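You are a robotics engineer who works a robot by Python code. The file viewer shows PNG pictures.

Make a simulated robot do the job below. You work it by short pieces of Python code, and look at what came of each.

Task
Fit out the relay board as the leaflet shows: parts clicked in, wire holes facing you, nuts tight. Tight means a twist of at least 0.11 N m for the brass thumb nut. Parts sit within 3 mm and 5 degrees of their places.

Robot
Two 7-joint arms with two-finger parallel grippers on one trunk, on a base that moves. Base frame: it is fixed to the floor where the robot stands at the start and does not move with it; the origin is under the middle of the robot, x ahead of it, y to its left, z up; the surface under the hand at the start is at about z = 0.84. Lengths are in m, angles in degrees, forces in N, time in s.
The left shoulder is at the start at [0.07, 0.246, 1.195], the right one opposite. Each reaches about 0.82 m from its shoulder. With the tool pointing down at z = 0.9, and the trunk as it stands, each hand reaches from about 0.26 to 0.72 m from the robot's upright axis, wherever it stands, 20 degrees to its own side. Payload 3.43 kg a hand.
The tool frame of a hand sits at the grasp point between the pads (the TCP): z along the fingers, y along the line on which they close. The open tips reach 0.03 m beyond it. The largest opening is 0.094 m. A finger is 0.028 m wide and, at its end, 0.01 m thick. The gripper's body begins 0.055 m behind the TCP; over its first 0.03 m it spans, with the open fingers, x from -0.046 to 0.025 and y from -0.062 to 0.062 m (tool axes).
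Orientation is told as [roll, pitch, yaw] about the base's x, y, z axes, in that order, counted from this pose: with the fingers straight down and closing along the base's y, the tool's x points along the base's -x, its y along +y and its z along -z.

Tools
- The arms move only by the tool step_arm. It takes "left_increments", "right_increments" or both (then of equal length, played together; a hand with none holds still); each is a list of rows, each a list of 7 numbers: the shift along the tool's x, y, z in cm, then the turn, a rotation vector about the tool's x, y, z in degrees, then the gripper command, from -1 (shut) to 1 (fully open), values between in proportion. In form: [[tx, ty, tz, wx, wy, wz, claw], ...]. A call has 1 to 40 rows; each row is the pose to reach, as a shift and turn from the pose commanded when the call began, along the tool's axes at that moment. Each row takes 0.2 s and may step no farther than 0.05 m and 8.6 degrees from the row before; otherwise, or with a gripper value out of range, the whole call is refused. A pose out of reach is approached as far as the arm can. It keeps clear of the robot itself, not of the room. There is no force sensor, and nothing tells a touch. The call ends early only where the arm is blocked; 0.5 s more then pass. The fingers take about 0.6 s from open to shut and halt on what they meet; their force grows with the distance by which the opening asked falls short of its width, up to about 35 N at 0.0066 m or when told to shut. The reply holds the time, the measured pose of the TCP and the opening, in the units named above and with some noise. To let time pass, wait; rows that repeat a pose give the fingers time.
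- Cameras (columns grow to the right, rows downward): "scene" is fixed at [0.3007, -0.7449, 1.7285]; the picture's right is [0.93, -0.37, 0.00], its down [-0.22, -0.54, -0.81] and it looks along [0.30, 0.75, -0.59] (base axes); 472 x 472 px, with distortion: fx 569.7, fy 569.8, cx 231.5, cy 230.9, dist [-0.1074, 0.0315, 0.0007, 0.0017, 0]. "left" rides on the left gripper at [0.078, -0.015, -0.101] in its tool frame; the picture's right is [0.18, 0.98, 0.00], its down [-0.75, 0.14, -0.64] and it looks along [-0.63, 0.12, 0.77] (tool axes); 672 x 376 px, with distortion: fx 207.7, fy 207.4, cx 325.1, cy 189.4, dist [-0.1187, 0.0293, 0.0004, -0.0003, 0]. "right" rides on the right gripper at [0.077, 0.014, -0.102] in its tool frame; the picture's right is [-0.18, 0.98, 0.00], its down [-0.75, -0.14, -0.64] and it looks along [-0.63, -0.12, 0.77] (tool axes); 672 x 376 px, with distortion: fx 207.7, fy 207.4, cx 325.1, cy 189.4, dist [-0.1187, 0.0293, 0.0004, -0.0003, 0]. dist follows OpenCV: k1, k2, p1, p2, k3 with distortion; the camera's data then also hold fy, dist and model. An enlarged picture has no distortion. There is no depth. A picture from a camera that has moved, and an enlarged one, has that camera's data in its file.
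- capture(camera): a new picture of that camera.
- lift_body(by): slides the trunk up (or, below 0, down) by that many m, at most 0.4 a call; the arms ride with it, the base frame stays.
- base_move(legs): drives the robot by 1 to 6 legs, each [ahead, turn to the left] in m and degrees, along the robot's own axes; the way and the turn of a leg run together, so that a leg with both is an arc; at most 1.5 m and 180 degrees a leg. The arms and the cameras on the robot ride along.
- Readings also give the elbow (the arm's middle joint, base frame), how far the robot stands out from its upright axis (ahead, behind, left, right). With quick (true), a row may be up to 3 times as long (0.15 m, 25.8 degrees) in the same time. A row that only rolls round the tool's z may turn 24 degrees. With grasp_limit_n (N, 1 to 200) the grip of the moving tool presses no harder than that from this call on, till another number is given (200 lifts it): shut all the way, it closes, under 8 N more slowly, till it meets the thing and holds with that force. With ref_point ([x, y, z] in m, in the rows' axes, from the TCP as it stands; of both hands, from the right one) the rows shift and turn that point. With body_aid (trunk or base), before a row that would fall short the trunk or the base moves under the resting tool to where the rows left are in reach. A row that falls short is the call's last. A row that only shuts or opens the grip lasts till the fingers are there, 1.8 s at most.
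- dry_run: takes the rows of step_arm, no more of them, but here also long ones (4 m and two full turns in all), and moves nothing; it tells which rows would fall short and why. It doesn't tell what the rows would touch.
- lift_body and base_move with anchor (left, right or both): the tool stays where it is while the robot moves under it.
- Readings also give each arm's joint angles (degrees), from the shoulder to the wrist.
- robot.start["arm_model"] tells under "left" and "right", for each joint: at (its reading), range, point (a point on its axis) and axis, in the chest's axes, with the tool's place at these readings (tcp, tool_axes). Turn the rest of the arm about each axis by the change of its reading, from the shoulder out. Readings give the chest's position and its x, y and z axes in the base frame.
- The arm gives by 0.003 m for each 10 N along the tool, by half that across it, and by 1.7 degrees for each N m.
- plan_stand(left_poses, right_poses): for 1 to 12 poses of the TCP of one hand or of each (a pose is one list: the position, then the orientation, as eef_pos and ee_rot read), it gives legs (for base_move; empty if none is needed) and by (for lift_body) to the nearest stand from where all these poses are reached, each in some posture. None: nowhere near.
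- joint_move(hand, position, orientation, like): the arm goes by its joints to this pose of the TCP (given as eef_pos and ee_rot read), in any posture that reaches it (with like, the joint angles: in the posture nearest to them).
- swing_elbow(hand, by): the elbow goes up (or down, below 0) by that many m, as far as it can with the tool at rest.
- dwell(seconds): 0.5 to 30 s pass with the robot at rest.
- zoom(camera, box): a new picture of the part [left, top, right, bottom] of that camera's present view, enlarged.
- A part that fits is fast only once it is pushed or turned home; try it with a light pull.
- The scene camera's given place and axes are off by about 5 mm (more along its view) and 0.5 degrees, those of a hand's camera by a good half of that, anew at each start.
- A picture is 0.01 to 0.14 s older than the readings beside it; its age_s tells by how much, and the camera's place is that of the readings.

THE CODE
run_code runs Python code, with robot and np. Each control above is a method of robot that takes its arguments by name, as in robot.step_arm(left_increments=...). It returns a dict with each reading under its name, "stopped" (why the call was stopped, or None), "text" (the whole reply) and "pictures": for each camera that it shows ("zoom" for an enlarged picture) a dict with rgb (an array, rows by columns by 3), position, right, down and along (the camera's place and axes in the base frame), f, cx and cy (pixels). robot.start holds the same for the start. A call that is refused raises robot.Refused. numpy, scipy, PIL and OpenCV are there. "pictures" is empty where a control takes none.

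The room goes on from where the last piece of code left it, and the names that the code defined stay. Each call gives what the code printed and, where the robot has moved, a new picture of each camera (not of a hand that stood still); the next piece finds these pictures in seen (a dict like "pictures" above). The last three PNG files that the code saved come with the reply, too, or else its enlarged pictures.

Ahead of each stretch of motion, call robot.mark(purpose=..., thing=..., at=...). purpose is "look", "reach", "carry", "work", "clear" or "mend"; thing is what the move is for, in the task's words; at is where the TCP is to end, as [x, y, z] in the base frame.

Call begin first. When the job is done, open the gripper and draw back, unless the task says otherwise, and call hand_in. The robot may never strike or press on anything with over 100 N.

Request:
begin()

```text
The code runs in /workdir/runs/start0.
time: 0.0
left_eef_pos: [0.4164, 0.4143, 1.199]
left_ee_rot: [0.0, 0.1, 0.1]
left_gripper_width: 0.0939
left_joint angles: [169.3, -6.4, -32.5, 104.5, 35.6, -83.1, -11.5]
left_elbow: [0.1475, 0.2316, 1.4752]
right_eef_pos: [0.5833, -0.0627, 1.1276]
right_ee_rot: [0.0, 0.0, 0.0]
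right_gripper_width: 0.0937
right_joint angles: [136.0, -4.4, 27.6, 65.0, 9.2, -87.9, 53.8]
right_elbow: [0.2889, -0.2119, 1.3834]
trunk travel left (down, up): [-0.775, 0.065]
robot x, y, heading: [-0.0008, 0.0018, 0.2]
stands out: [0.643, 0.272, 0.476, 0.309]
chest position: [-0.0001, 0.0003, 1.1952]
chest axes: [[1.0, 0.0, -0.0001], [0.0, 1.0, -0.0001], [0.0001, 0.0001, 1.0]]
at 0 s; pictures: scene, right, left
```

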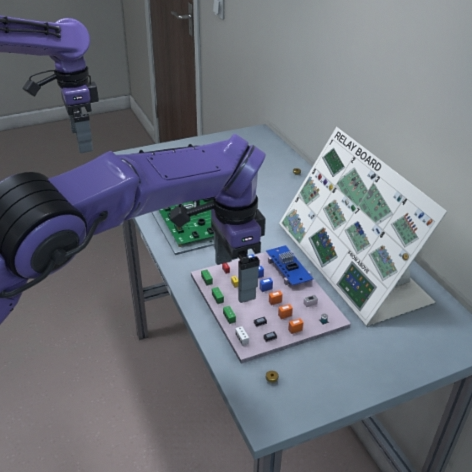

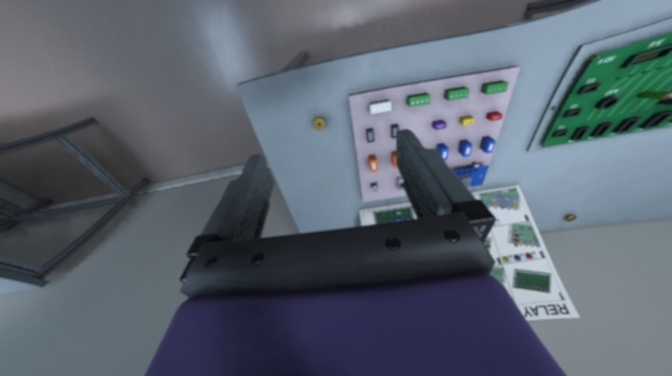

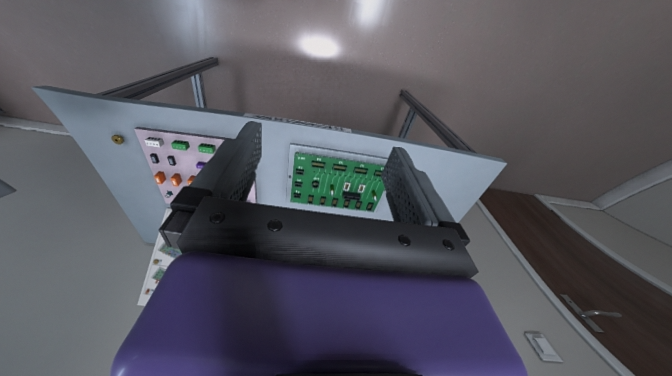

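```python
from PIL import Image
import cv2, json
print(robot.start.keys())
def z(cam, box, name=None):
    r = robot.zoom(camera=cam, box=box)
    p = r['pictures']['zoom']
    if name: Image.fromarray(p['rgb']).save(name)
    return p
p=z('scene',[275,120,455,330],'z1.png')
print({k:(v if k!='rgb' else v.shape) for k,v in p.items()})
p=z('scene',[180,230,360,400],'z2.png')
p=z('scene',[130,160,250,280],'z3.png')
print(robot.start['arm_model'])
print({k:(v if k!='rgb' else v.shape) for k,v in robot.start['pictures']['scene'].items()})
```

```text
dict_keys(['stopped', 'text', 'time', 'left_eef_pos', 'left_ee_rot', 'left_gripper_width', 'left_joint angles', 'left_elbow', 'right_eef_pos', 'right_ee_rot', 'right_gripper_width', 'right_joint angles', 'right_elbow', 'trunk travel left (down, up)', 'robot x, y, heading', 'stands out', 'chest position', 'chest axes', 'pictures', 'arm_model'])
{'position': array([ 0.3007, -0.7449,  1.7285]), 'right': array([ 0.9273, -0.3744,  0.    ]), 'down': array([-0.2191, -0.5427, -0.8108]), 'along': array([ 0.3036,  0.7519, -0.5853]), 'f': 1257.3, 'cx': -63.3, 'cy': 249.5, 'age_s': 0.043, 'rgb': (472, 472, 3)}
{'left': {'at': [169.32, -6.35, -32.55, 104.51, 35.62, -83.13, -11.51], 'range': [[-66.0, 170.0], [-23.0, 147.0], [-147.0, 147.0], [2.0, 144.0], [-164.0, 164.0], [-164.0, 164.0], [-172.0, 172.0]], 'point': [[0.0698, 0.177, 0.0001], [0.0698, 0.2462, 0.0001], [0.0858, 0.2365, 0.0849], [0.148, 0.23, 0.28], [0.2416, 0.2891, 0.271], [0.4159, 0.4132, 0.1939], [0.4159, 0.4132, 0.1389]], 'axis': [[0.0, -1.0, -0.0001], [-0.9827, 0.0, 0.1851], [-0.184, 0.1108, -0.9767], [-0.5114, 0.8378, 0.1914], [-0.7665, -0.5454, 0.3392], [0.1725, -0.849, 0.4994], [-0.0002, -0.0009, 1.0]], 'slides': [False, False, False, False, False, False, False], 'tcp': [0.4159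, 0.4133, 0.0039], 'tool_axes': [[-1.0, 0.0001, -0.0002], [0.0001, 1.0, 0.0009], [0.0002, 0.0009, -1.0]]}, 'right': {'at': [136.0, -4.4, 27.63, 65.0, 9.18, -87.87, 53.76], 'range': [[-66.0, 170.0], [-23.0, 147.0], [-147.0, 147.0], [2.0, 144.0], [-164.0, 164.0], [-164.0, 164.0], [-172.0, 172.0]], 'point': [[0.0698, -0.1772, 0.0001], [0.0698, -0.2464, 0.0001], [0.13, -0.2397, 0.0624], [0.2885, -0.2105, 0.1887], [0.3902, -0.1659, 0.1863], [0.583, -0.0632, 0.1232], [0.5831, -0.0632, 0.0682]], 'axis': [[0.0, -1.0, -0.0001], [0.7195, 0.0001, -0.6945], [0.6925, 0.0767, 0.7173], [-0.3809, 0.8833, 0.2733], [0.8479, 0.4516, -0.2777], [0.6988, -0.5118, -0.4997], [0.0005, -0.0002, -1.0]], 'slides': [False, False, False, False, False, False, False], 'tcp': [0.5831, -0.0632, -0.0668], 'tool_axes': [[-1.0, -0.0003, -0.0005], [-0.0003, 1.0, -0.0002], [0.0005, -0.0002, -1.0]]}}
{'position': array([ 0.3007, -0.7449,  1.7285]), 'right': array([ 0.9273, -0.3744,  0.    ]), 'down': array([-0.2191, -0.5427, -0.8108]), 'along': array([ 0.3036,  0.7519, -0.5853]), 'f': 569.7, 'cx': 231.5, 'cy': 230.9, 'fy': 569.8, 'dist': array([-0.1074,  0.0315,  0.0007,  0.0017,  0.    ]), 'model': 'radial', 'age_s': 0.043, 'rgb': (472, 472, 3)}
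at 0 s; pictures: z1.png, z2.png, z3.png
```

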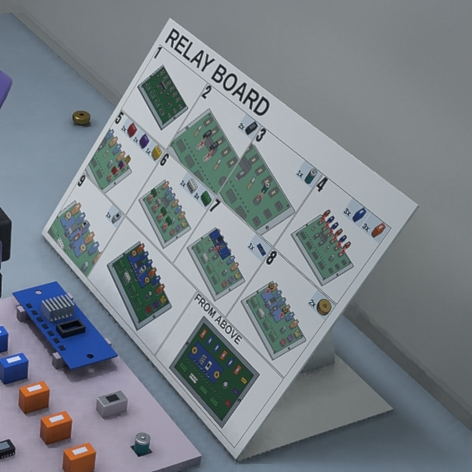

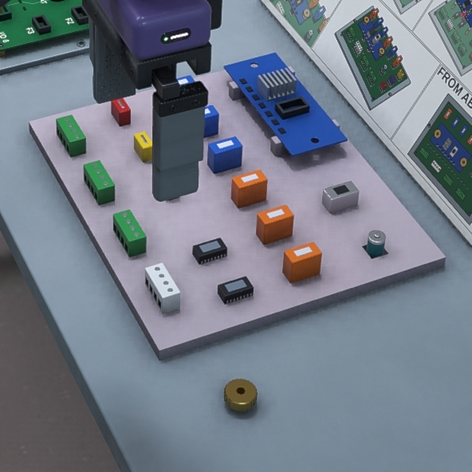

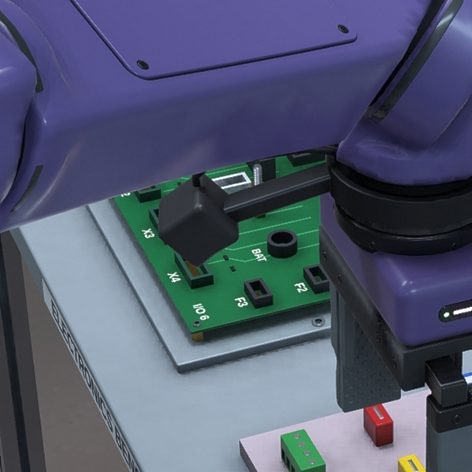

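```python
def cam_of(p):
    return dict(C=np.array(p['position']),R=np.array([p['right'],p['down'],p['along']]),f=p['f'],fy=p.get('fy',p['f']),cx=p['cx'],cy=p['cy'],dist=np.array(p.get('dist',np.zeros(5))))
def proj(p,X):
    c=cam_of(p); X=np.atleast_2d(X).astype(float)
    Y=(X-c['C'])@c['R'].T
    x=Y[:,0]/Y[:,2]; y=Y[:,1]/Y[:,2]
    k1,k2,p1,p2,k3=c['dist']; r2=x*x+y*y
    d=1+k1*r2+k2*r2*r2+k3*r2**3
    xd=x*d+2*p1*x*y+p2*(r2+2*x*x); yd=y*d+p1*(r2+2*y*y)+2*p2*x*y
    return np.c_[c['f']*xd+c['cx'],c['fy']*yd+c['cy']]
def ray(p,u,v):
    c=cam_of(p)
    K=np.array([[c['f'],0,c['cx']],[0,c['fy'],c['cy']],[0,0,1]])
    q=cv2.undistortPointsIter(np.array([[[u,v]]],float),K,c['dist'],None,None,(cv2.TERM_CRITERIA_COUNT|cv2.TERM_CRITERIA_EPS,100,1e-10))[0,0]
    d=c['R'].T@np.array([q[0],q[1],1]); return c['C'],d/np.linalg.norm(d)
def onz(p,u,v,z0):
    C,d=ray(p,u,v); return C+d*(z0-C[2])/d[2]
def tri(obs):
    A=np.zeros((3,3));b=np.zeros(3)
    rs=[ray(*o) for o in obs]
    for C,d in rs:
        M=np.eye(3)-np.outer(d,d);A+=M;b+=M@C
    X=np.linalg.solve(A,b)
    return X,[float(np.linalg.norm(np.cross(X-C,d))) for C,d in rs]
tiles=[]
for x0 in (275,330,385):
    for y0 in (118,180,245):
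        tiles.append(z('scene',[x0,y0,x0+78,y0+78]))
p1=z('scene',[275,120,455,330])
cs=[(169,18),(418,205),(238,460),(42,236)]
rs=[ray(p1,*c) for c in cs]
print(onz(p1,238,460,0.84),onz(p1,42,236,0.84))
# warp in ray space
def mosaic(tiles,pref,quad,W,H):
    Hm=cv2.getPerspectiveTransform(np.float32([[0,0],[W,0],[W,H],[0,H]]),np.float32(quad))
    uu,vv=np.meshgrid(np.arange(W),np.arange(H))
    q=np.c_[uu.ravel(),vv.ravel(),np.ones(W*H)]@Hm.T; q=q[:,:2]/q[:,2:]
    c=cam_of(pref)
    d=np.c_[(q[:,0]-c['cx'])/c['f'],(q[:,1]-c['cy'])/c['f'],np.ones(len(q))]@c['R']+c['C']
    acc=np.zeros((H,W,3));ws=np.zeros((H,W,1))
    for t in tiles:
        m=proj(t,d).astype(np.float32).reshape(H,W,2)
        im=cv2.remap(t['rgb'],m[...,0],m[...,1],cv2.INTER_CUBIC)
        h,w=t['rgb'].shape[:2]
        ok=((m[...,0]>1)&(m[...,0]<w-2)&(m[...,1]>1)&(m[...,1]<h-2))[...,None]
        acc+=im*ok;ws+=ok
    return (acc/np.maximum(ws,1)).astype(np.uint8)
M=mosaic(tiles,p1,cs,1600,1200)
Image.fromarray(M).save('leaf.png')
```

```text
[ 0.90343232 -0.04089977  0.84      ] [0.89182926 0.3743975  0.84      ]
at 0 s; pictures: leaf.png
```

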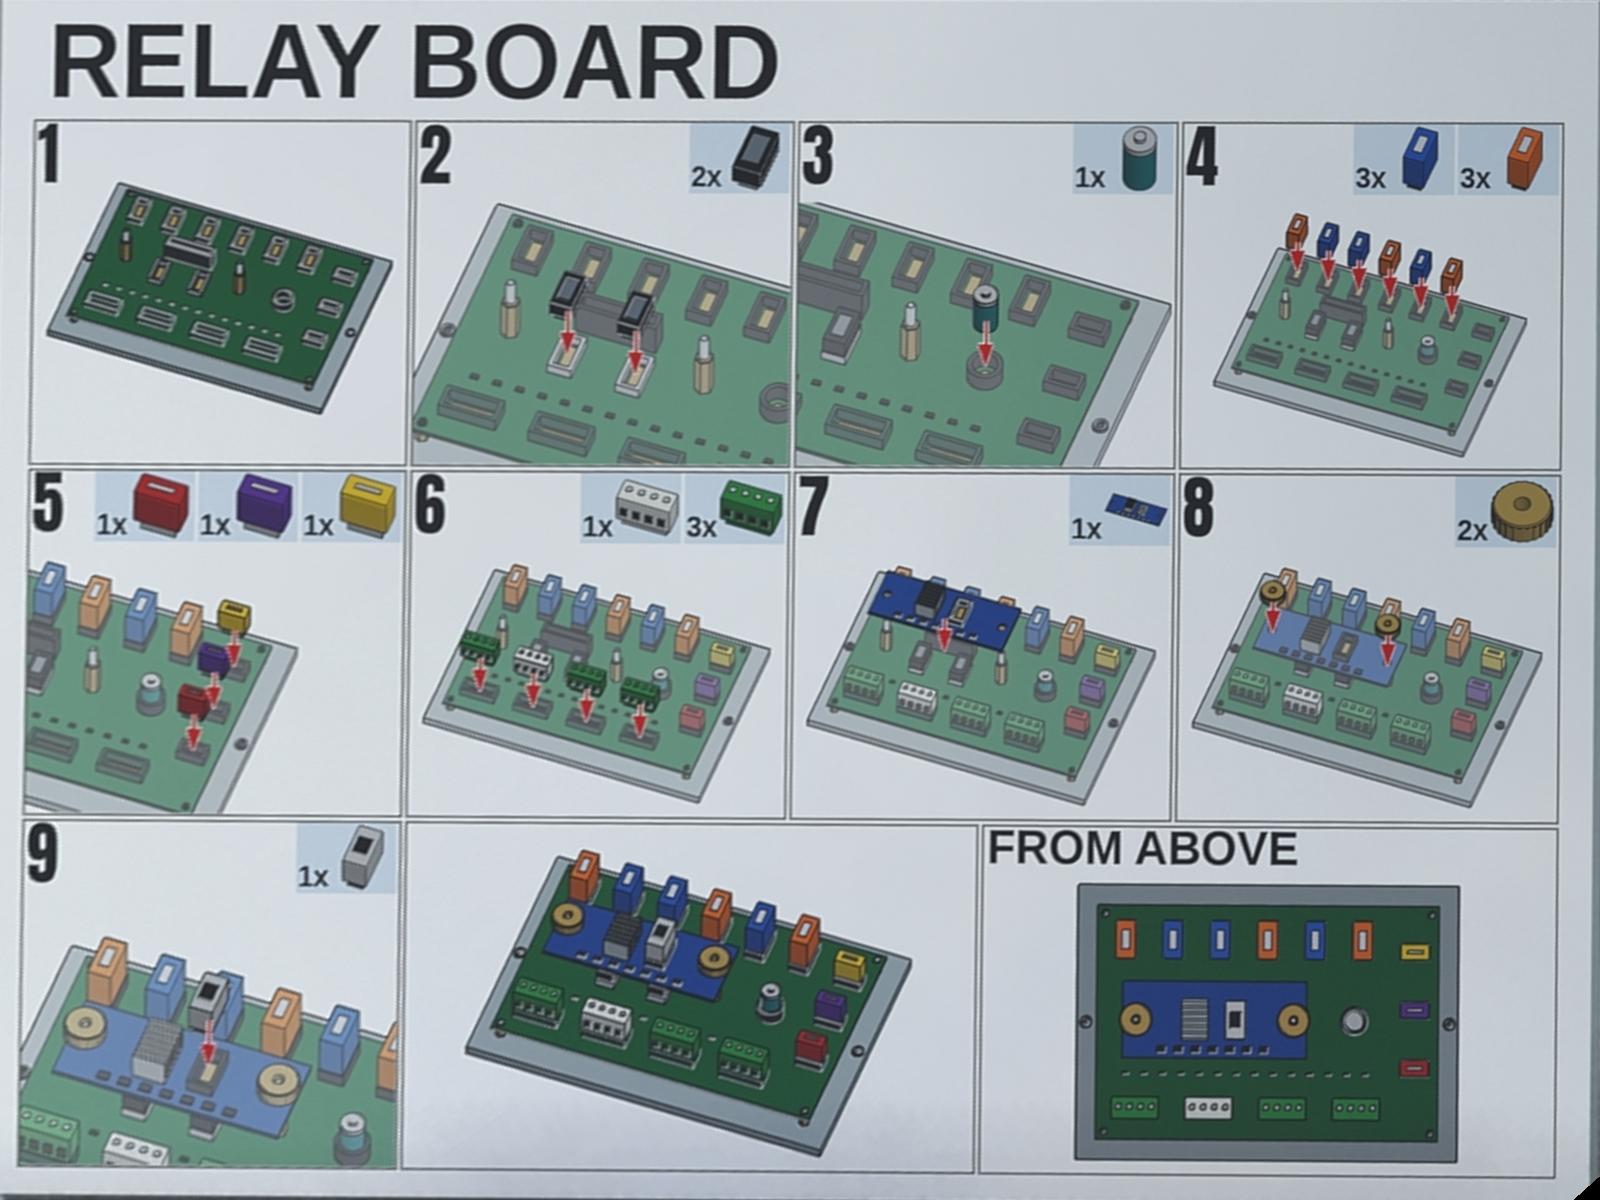

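```python
import time,os
print(os.getcwd())
L0=z('left',[275,130,405,225],'z1.png')
R0=z('right',[340,55,530,210],'z2.png')
R1=z('right',[520,10,672,160],'z3.png')
for p in (L0,R0,R1): print({k:(v if k!='rgb' else v.shape) for k,v in p.items()})
```

```text
/workdir/runs/start0
{'position': array([0.3388, 0.3992, 1.2995]), 'right': array([-0.1839,  0.9829,  0.001 ]), 'down': array([0.7538, 0.1403, 0.642 ]), 'along': array([ 0.6309,  0.1188, -0.7668]), 'f': 803.4, 'cx': 275.5, 'cy': 236.9, 'age_s': 0.052, 'rgb': (378, 672, 3)}
{'position': array([ 0.5057, -0.0493,  1.229 ]), 'right': array([1.832e-01, 9.831e-01, 1.000e-04]), 'down': array([ 0.7527, -0.1404,  0.6432]), 'along': array([ 0.6323, -0.1178, -0.7657]), 'f': 445.6, 'cx': 69.9, 'cy': 328.5, 'age_s': 0.054, 'rgb': (378, 672, 3)}
{'position': array([ 0.5057, -0.0493,  1.229 ]), 'right': array([1.832e-01, 9.831e-01, 1.000e-04]), 'down': array([ 0.7527, -0.1404,  0.6432]), 'along': array([ 0.6323, -0.1178, -0.7657]), 'f': 454.5, 'cx': -253.9, 'cy': 447.8, 'age_s': 0.054, 'rgb': (378, 672, 3)}
at 0 s; pictures: z1.png, z2.png, z3.png
```

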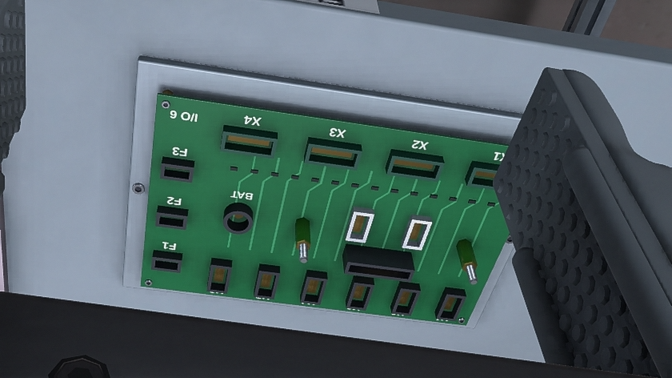

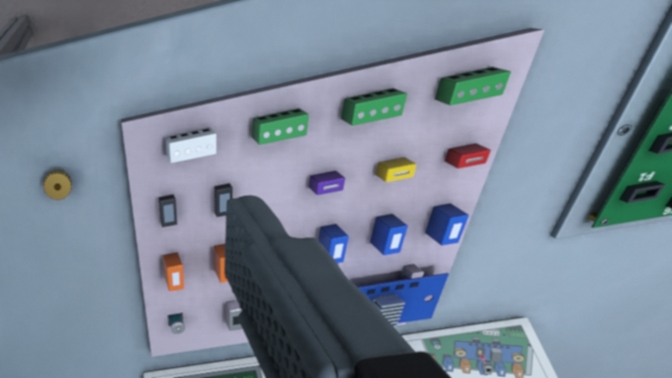

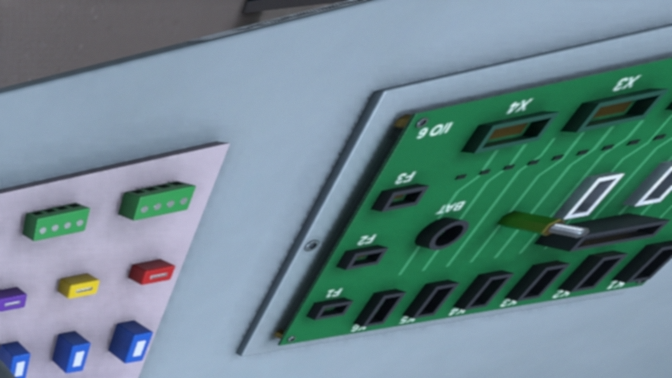

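```python
import pickle
r=robot.capture(camera='right')
print(r['text']); print([k for k in r.keys()])
for i in range(4):
    r=robot.capture(camera='right'); print(r.get('right_eef_pos'),r.get('right_ee_rot'),r['pictures']['right']['position'],r['pictures']['right']['along'])
SN={}
def snap(cam,box,name,zf=6):
    """undistorted high-res mosaic of box (raw px)"""
    W,H=(472,472) if cam=='scene' else (672,376)
    tw,th=W/zf,H/zf
    base=robot.capture(camera=cam); pb=base['pictures'][cam]
    nx=int(np.ceil((box[2]-box[0]-tw)/(tw*0.85)))+1; ny=int(np.ceil((box[3]-box[1]-th)/(th*0.85)))+1
    xs=np.linspace(box[0],max(box[0],box[2]-tw),max(nx,1)); ys=np.linspace(box[1],max(box[1],box[3]-th),max(ny,1))
    ts=[]
    for x in xs:
        for y in ys:
            x=min(x,W-tw);y=min(y,H-th)
            ts.append(robot.zoom(camera=cam,box=[float(x),float(y),float(x+tw),float(y+th)])['pictures']['zoom'])
    F=pb['f']*zf
    ext=[]
    for t in ts:
        h,w=t['rgb'].shape[:2]
        ext.append([(-t['cx'])/t['f'],(-t['cy'])/t['f'],(w-1-t['cx'])/t['f'],(h-1-t['cy'])/t['f']])
    ext=np.array(ext); x0,y0=ext[:,:2].min(0); x1,y1=ext[:,2:].max(0)
    Wm,Hm=int((x1-x0)*F),int((y1-y0)*F); cx=-x0*F; cy=-y0*F
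    acc=np.zeros((Hm,Wm,3),np.float32);ws=np.zeros((Hm,Wm,1),np.float32)
    for t in ts:
        s=F/t['f']; A=np.array([[s,0,cx-s*t['cx']],[0,s,cy-s*t['cy']]])
        im=cv2.warpAffine(t['rgb'],A,(Wm,Hm),flags=cv2.INTER_CUBIC,borderMode=cv2.BORDER_REPLICATE)
        m=np.zeros(t['rgb'].shape[:2],np.float32); m[1:-1,1:-1]=1
        m=cv2.warpAffine(m,A,(Wm,Hm),flags=cv2.INTER_NEAREST)[...,None]
        acc+=im*m;ws+=m
    out=dict(rgb=(acc/np.maximum(ws,1)).astype(np.uint8),f=F,cx=cx,cy=cy,cam=cam,name=name)
    for k in ('position','right','down','along'): out[k]=np.mean([t[k] for t in ts],0)
    out['pos_sd']=np.std([t['position'] for t in ts],0)
    out['read']={k:v for k,v in base.items() if k not in('pictures','text')}
    SN[name]=out
    pickle.dump(out,open(name+'.pkl','wb'))
    return out
t=time.time()
S0=snap('scene',[130,150,370,400],'S0'); print(S0['rgb'].shape,time.time()-t)
L0=snap('left',[95,110,420,225],'L0'); print(L0['rgb'].shape,L0['pos_sd'])
R0=snap('right',[295,20,672,235],'R0'); print(R0['rgb'].shape,R0['pos_sd'],time.time()-t)
for n in ('S0','L0','R0'): Image.fromarray(SN[n]['rgb']).save(n+'.png')
```

```text
taken
['stopped', 'text', 'taken', 'pictures']
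None None [ 0.5057 -0.0493  1.229 ] [ 0.6323 -0.1178 -0.7657]
None None [ 0.5057 -0.0493  1.229 ] [ 0.6323 -0.1178 -0.7657]
None None [ 0.5057 -0.0493  1.229 ] [ 0.6323 -0.1178 -0.7657]
None None [ 0.5057 -0.0493  1.229 ] [ 0.6323 -0.1178 -0.7657]
(1518, 1461, 3) 16.24524688720703
(813, 2162, 3) [0. 0. 0.]
(1489, 2553, 3) [0.0000000e+00 6.9388939e-18 4.4408921e-16] 46.18958830833435
at 0 s; pictures: S0.png
```

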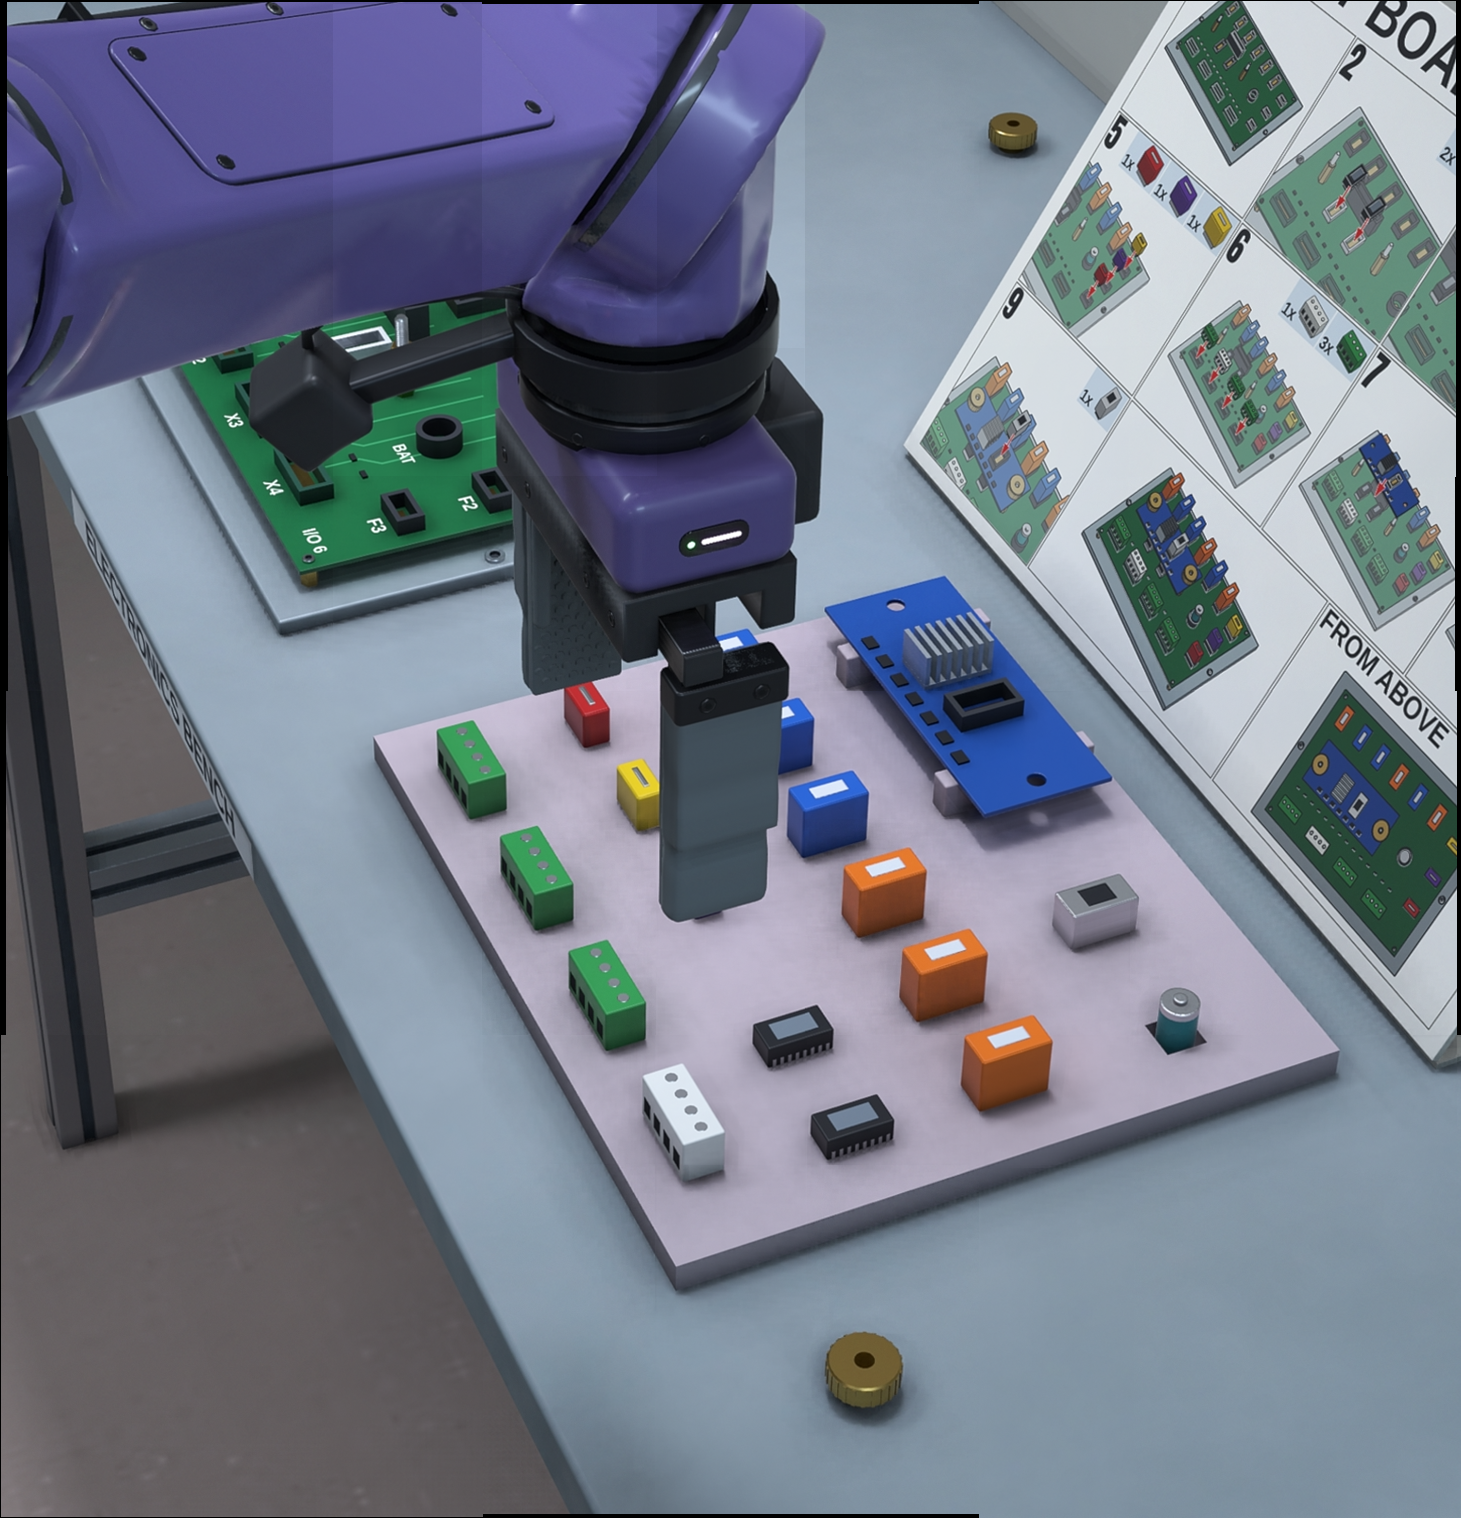

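View /workdir/runs/start0/L0.png

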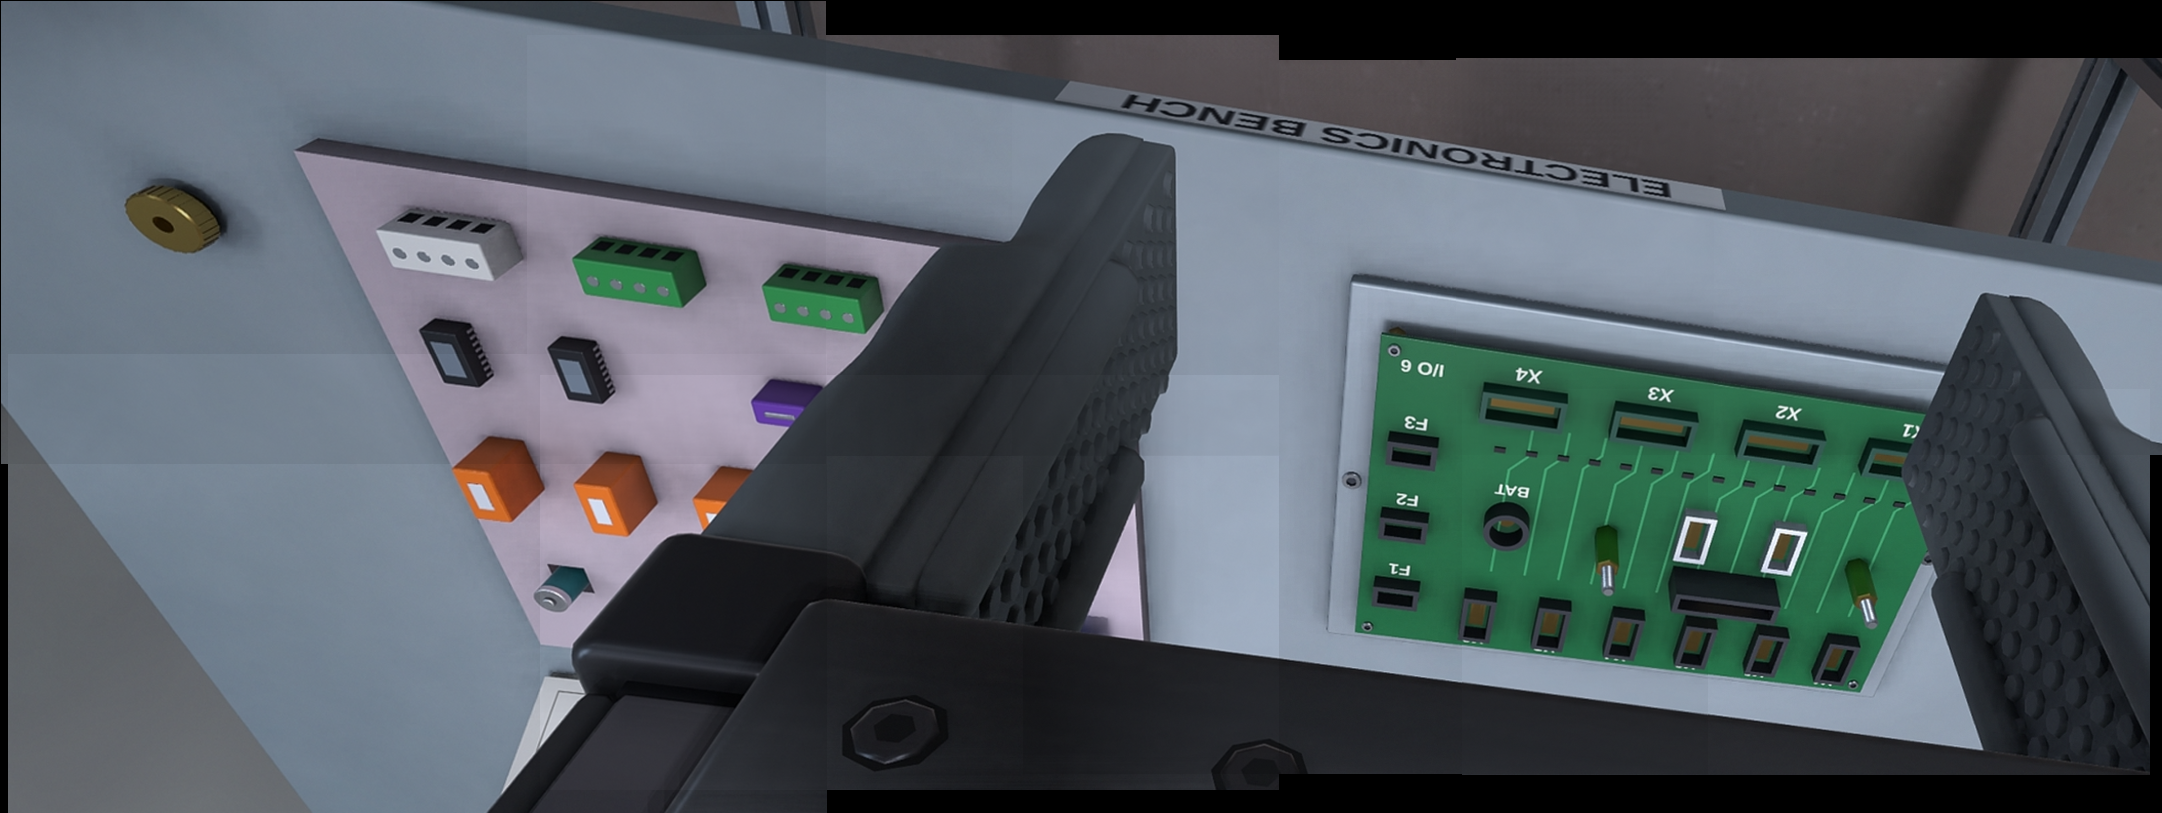

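View /workdir/runs/start0/R0.png

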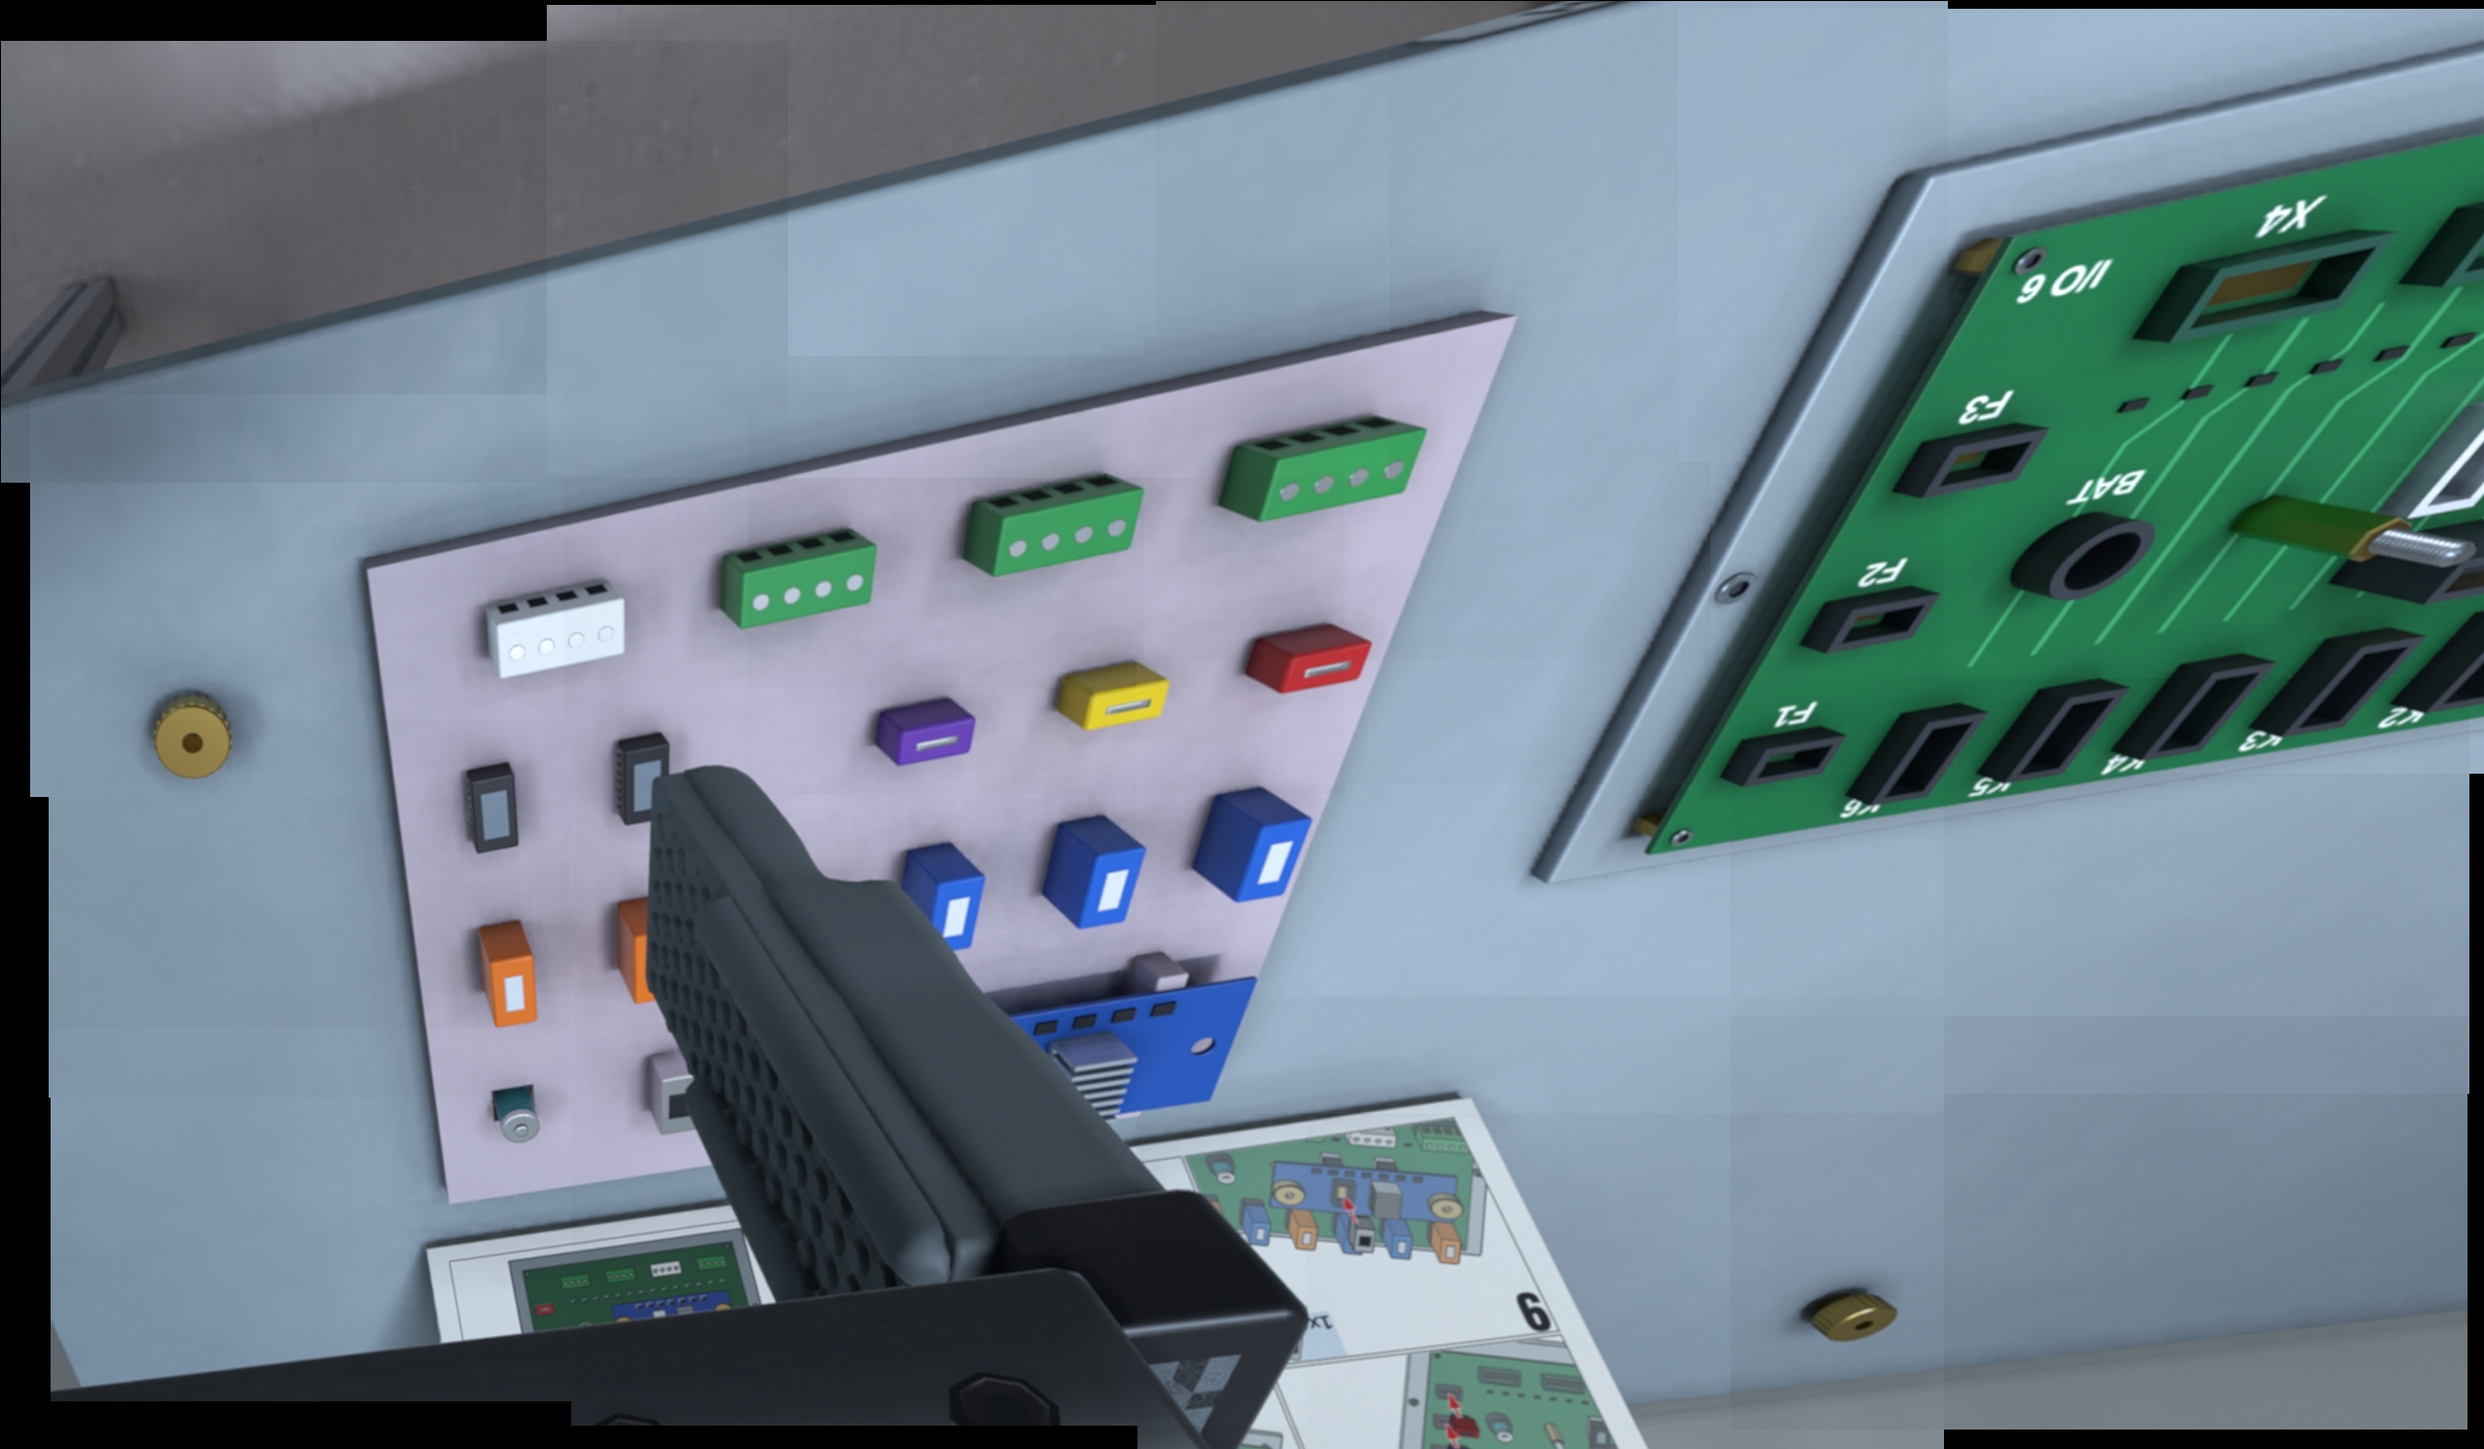

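```python
np.set_printoptions(precision=4,suppress=True,linewidth=160)
k=2553/2520
def R_(u,v): return (R0,u*k,v*k)
pts={
'trayFR':[(S0,677,1267),(L0,295,151),R_(371,577)],
'trayFL':[(S0,373,738),R_(1539,321)],
'trayBR':[(S0,1338,1051),(L0,540,644),R_(456,1220)],
'nut1':[(S0,864,1360),(L0,163,224),R_(195,753)],
'nut2':[(S0,1013,123),R_(1890,1344)],
'bat':[(S0,1181,998),(L0,549,602),R_(529,1146)],
'wh1':[(S0,701,1126),(L0,399,253),R_(524,662)],
'wh4':[(S0,671,1077),(L0,472,264),R_(614,643)],
'g3_4':[(S0,461,731),R_(1414,476)],
'or1':[(S0,1008,1037),(L0,481,497),R_(521,1008)],
'chip1':[(S0,853,1113),(L0,448,359),R_(502,826)],
'scrFR':[(S0,308,558),(L0,1394,351),R_(2059,265)],
'scrM':[(S0,494,555),(L0,1351,480),R_(1762,596)],
'scrBR':[(L0,1367,626),R_(1706,850)],
'BAT':[(S0,439,429),(L0,1506,531),R_(2132,567)],
'F3':[(S0,403,502),(L0,1411,456),R_(2012,470)],
'stud':[(S0,401,318),(L0,1608,591),R_(2495,560)],
'cardhole':[(S0,895,605),R_(1220,1060)],
}
for n,o in pts.items():
    X,e=tri(o); print(n,X,np.array(e)*1000)
```

```text
trayFR [ 0.6102 -0.0304  0.8464] [1.0651 5.1449 5.9711]
trayFL [0.617  0.3084 0.8108] [1.6523 1.6523]
trayBR [ 0.8689 -0.0256  0.8485] [2.8943 5.9819 8.2621]
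nut1 [ 0.6507 -0.0914  0.849 ] [1.2207 5.7873 6.8046]
nut2 [1.0589 0.601  0.8605] [5.413 5.413]
bat [0.819  0.0036 0.8656] [2.2876 6.1178 7.5465]
wh1 [0.6352 0.0087 0.8665] [1.4463 5.376  6.4188]
wh4 [0.6347 0.0341 0.8666] [1.5875 5.0559 6.2507]
g3_4 [0.6415 0.264  0.8424] [2.4666 2.4666]
or1 [0.7492 0.0023 0.8734] [2.1057 5.5364 7.2397]
chip1 [0.6891 0.0014 0.8585] [1.2668 5.8766 6.4821]
scrFR [0.6122 0.3806 0.8585] [2.4336 3.7226 5.4781]
scrM [0.6907 0.3675 0.847 ] [2.484  4.5496 6.1135]
scrBR [0.767  0.3825 0.8621] [5.4905 5.4905]
BAT [0.6911 0.4391 0.867 ] [2.9502 4.5012 6.1545]
F3 [0.6587 0.393  0.8658] [1.9754 4.4312 5.2422]
stud [0.6902 0.4845 0.8981] [2.7494 3.8243 5.3265]
cardhole [0.8282 0.2534 0.8644] [4.4628 4.4628]
at 0 s; pictures: none, as the robot has not moved
```

```python
from scipy.optimize import least_squares
from scipy.spatial.transform import Rotation as Rot
def corr(p,d):
    """apply correction d (t in camera axes [m], rotvec in camera axes [rad])"""
    R=np.array([p['right'],p['down'],p['along']]).T
    U,_,Vt=np.linalg.svd(R);R=U@Vt
    q=dict(p); q['position']=np.array(p['position'])+R@d[:3]
    R2=R@Rot.from_rotvec(d[3:6]).as_matrix()
    q['right'],q['down'],q['along']=R2.T
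    return q
pts['trayFL']=[(S0,373,738),R_(1539,321)]
pts.update({'g2_1':[(S0,551,879),R_(1032,556)],'g1_1':[(S0,623,997),(L0,593,281),R_(772,610)],
'g2_1':[(S0,551,879),(L0,780,307),R_(1032,556)],'X4':[(L0,1522,412),R_(2318,284)],'F1':[(L0,1395,599),R_(1818,770)],
'red':[(S0,586,695),R_(1347,678)],'yel':[(S0,639,774),R_(1145,717)],'K6':[(L0,1477,622),R_(1958,767)]})
names=list(pts); X0=np.array([tri(pts[n])[0] for n in names])
ci={'scene':0,'left':1,'right':2}
def res(x):
    D=x[:18].reshape(3,6); X=x[18:].reshape(-1,3); r=[]
    cams={id(p):corr(p,D[ci[p['cam']]]) for p in (S0,L0,R0)}
    for i,n in enumerate(names):
        for p,u,v in pts[n]: r+=list((proj(cams[id(p)],X[i])[0]-[u,v])/1.0)
    r+=list(D[0]/([.005]*3+[.0087]*3))+list(D[1]/([.003]*3+[.005]*3))+list(D[2]/([.003]*3+[.005]*3))
    P=dict(zip(names,X))
    for a,b in (('trayFR','trayFL'),('trayFR','trayBR'),('nut1','nut2'),('scrFR','scrBR'),('wh1','g3_4')): r.append((P[a][2]-P[b][2])/0.0003)
    return np.array(r)
s=least_squares(res,np.r_[np.zeros(18),X0.ravel()],x_scale=1e-3,loss='soft_l1')
D0=s.x[:18].reshape(3,6); print(D0[:,:3]*1000,np.degrees(D0[:,3:])); print(np.sqrt(np.mean(s.fun**2)),np.abs(s.fun).max())
P0=dict(zip(names,s.x[18:].reshape(-1,3)))
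for n in names: print(n,P0[n])
Sc,Lc,Rc=corr(S0,D0[0]),corr(L0,D0[1]),corr(R0,D0[2])
zt=P0['trayFR'][2]-0.01
print('table edge',onz(Lc,1055,99,zt),onz(Lc,1724,209,zt))
ps=[[.82,0,.89,0,0,0],[.65,-.09,.88,0,0,0],[.755,.63,.9,0,0,0],[.62,.62,.9,0,0,0],[.63,.26,.9,0,0,0],[.83,.2,.9,0,0,0]]
print(robot.plan_stand(left_poses=ps)['text'])
print(robot.plan_stand(left_poses=[[*P0['nut2'][:2],.875,0,0,0]])['text'])
print(robot.plan_stand(left_poses=ps+[[*P0['nut2'][:2],.875,0,0,0]])['text'])
```

```text
[[ 0.8859  0.0239  1.4348]
 [ 0.7339  3.2336 -0.969 ]
 [-1.5618 -2.8153  0.6711]] [[ 0.1294 -0.0302 -0.1065]
 [-0.1866  0.1894 -0.2278]
 [ 0.2691 -0.2627  0.1306]]
0.586717243130349 2.744953954551022
trayFR [ 0.6109 -0.0301  0.8484]
trayFL [0.6051 0.271  0.8484]
trayBR [ 0.8706 -0.0247  0.8485]
nut1 [ 0.6513 -0.0908  0.851 ]
nut2 [1.0684 0.6138 0.851 ]
bat [0.8206 0.0044 0.8657]
wh1 [0.636  0.009  0.8681]
wh4 [0.6355 0.0344 0.8679]
g3_4 [0.6313 0.2386 0.868 ]
or1 [0.7505 0.0029 0.8739]
chip1 [0.69   0.0018 0.8594]
scrFR [0.6139 0.3823 0.8576]
scrM [0.6927 0.3695 0.846 ]
scrBR [0.772  0.3852 0.8576]
BAT [0.6931 0.4418 0.8661]
F3 [0.6606 0.3951 0.8643]
stud [0.6924 0.4878 0.8966]
cardhole [0.825  0.2494 0.8669]
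g2_1 [0.6333 0.1454 0.8677]
g1_1 [0.6347 0.0774 0.8679]
X4 [0.628  0.438  0.8648]
F1 [0.7445 0.3967 0.8637]
red [0.6854 0.2422 0.867 ]
yel [0.6852 0.1863 0.8699]
K6 [0.7508 0.4369 0.8645]
table edge [0.542  0.2467 0.8384] [0.537  0.5027 0.8384]
legs: [[0.3, 0.0]]
by: 0.0
legs: [[0.0, 29.7], [0.6047, 0.0], [0.0, -29.7]]
by: 0.0
legs: None
by: None
at 0 s; pictures: scene
```

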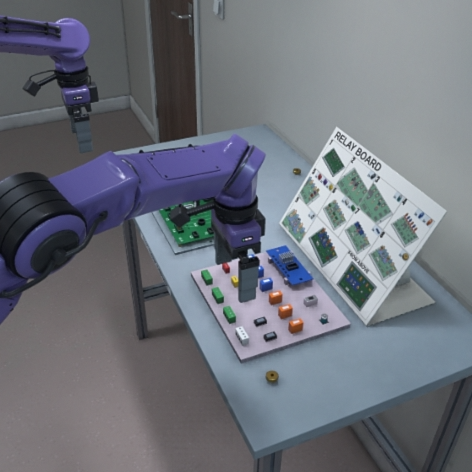

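```python
for n,uv in dict(fr=(255,456),fl=(113,152),bl=(266,124)).items():
    ps_=corr(robot.start['pictures']['scene'],D0[0]); print(n,onz(ps_,*uv,0.838))
pr=robot.start['pictures']['right']; print('rack',onz(pr,148,183,0),onz(pr,42,282,0))
print('leaflet top', tri([(corr(p1,D0[0]),169,18),(corr(pr,D0[2]),579,317)]))
R00=np.diag([-1.,1,-1])
def rpy2R(a): return Rot.from_euler('xyz',a,degrees=True).as_matrix()@R00
def R2rpy(R): return Rot.from_matrix(R@R00).as_euler('xyz',degrees=True)
AM=robot.start['arm_model']
def fk(hand,q,full=False):
    m=AM[hand]; Rc=np.eye(3); tc=np.zeros(3); P=[]
    for i in range(7):
        a=np.array(m['axis'][i]);a/=np.linalg.norm(a); p=np.array(m['point'][i]); P.append(Rc@p+tc)
        Ri=Rot.from_rotvec(a*np.radians(q[i]-m['at'][i])).as_matrix()
        tc=tc+Rc@(p-Ri@p); Rc=Rc@Ri
    T=Rc@np.array(m['tcp'])+tc; Rt=Rc@np.array(m['tool_axes']).T
    return (T,Rt,np.array(P)) if full else (T,Rt)
def ik(hand,T,Rt,q0,w=1e-4):
    rg=np.array(AM[hand]['range'])
    def f(q):
        t,R=fk(hand,q); return np.r_[(t-T),0.2*Rot.from_matrix(R@Rt.T).as_rotvec(),w*np.radians(q-q0)]
    s=least_squares(f,np.clip(q0,rg[:,0]+1.1,rg[:,1]-1.1),bounds=(rg[:,0]+1,rg[:,1]-1))
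    return s.x,np.linalg.norm(s.fun[:6])
CMD={h:[np.array(robot.start[h+'_eef_pos'],float),rpy2R([0,0,0]),1.0] for h in('left','right')}
def rows_for(hand,poses):
    p0,Rr,_=CMD[hand]; out=[]
    for p,R,g in poses:
        out.append([*(Rr.T@(np.array(p)-p0)*100),*Rot.from_matrix(Rr.T@R).as_rotvec(degrees=True),float(np.clip(g,-1,1))])
    return [[float(v) for v in r] for r in out]
for tgt,yaw in (([0.2,-0.45,0.85],50),([0.15,-0.48,0.9],30),([0.15,-0.45,0.8],0),([0.2,-0.5,0.95],50)):
    print(tgt,yaw,robot.dry_run(right_increments=rows_for('right',[([0.35,-0.3,1.08],rpy2R([0,0,yaw/2]),1),(tgt,rpy2R([0,0,yaw]),1)]))['text'])
    q=np.array(AM['right']['at'])
    for s_ in np.linspace(0.1,1,10):
        q,e=ik('right',(1-s_)*np.array([.583,-.063,-.067])+s_*(np.array(tgt)-[0,0,1.195]),rpy2R([0,0,yaw*s_]),q)
    print(q.round(),e,fk('right',q,True)[2][3]+[0,0,1.195])
```

```text
fr [ 0.5517 -0.2351  0.838 ]
fl [0.5653 0.9716 0.838 ]
bl [1.1305 0.9773 0.838 ]
rack [ 1.1877 -1.6468  0.    ] [ 2.522  -4.7318  0.    ]
leaflet top (array([1.0443, 0.3856, 1.1021]), [0.0006500628400325657, 0.0006500628400324276])
[0.2, -0.45, 0.85] 50 right hand would fall short: row 2 (row 2: joint 4 at its end (1 is at the shoulder); short by 0.202 m and 16.0 degrees; another posture of the arm reaches the last pose; with body_aid the robot looks for a place from which the rows are in reach)
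[ 162.   44.  -52.  137. -106.  -12.   -2.] 1.4567419346331e-07 [ 0.1446 -0.466   1.3707]
[0.15, -0.48, 0.9] 30 right hand would fall short: row 2 (row 2: joint 4 at its end (1 is at the shoulder); short by 0.243 m and 12.0 degrees; another posture of the arm reaches the last pose; with body_aid the robot looks for a place from which the rows are in reach)
[  87.   -9.  -68.  141.  138.  -93. -137.] 3.570743245598714e-08 [ 0.3591 -0.2292  1.1685]
[0.15, -0.45, 0.8] 0 right hand would fall short: row 2 (row 2: joint 4 at its end (1 is at the shoulder); short by 0.294 m and 0.0 degrees; another posture of the arm reaches the last pose; with body_aid the robot looks for a place from which the rows are in reach)
[ 167.   58.  -64.  134. -141.  -18.   75.] 1.6115290638960455e-07 [ 0.1122 -0.5064  1.3188]
[0.2, -0.5, 0.95] 50 every row is in reach
[ 118.  146.   67.  136.  -65. -128.  -12.] 3.2014239177519195e-07 [-0.1232 -0.4315  1.0804]
at 0 s; pictures: scene
```

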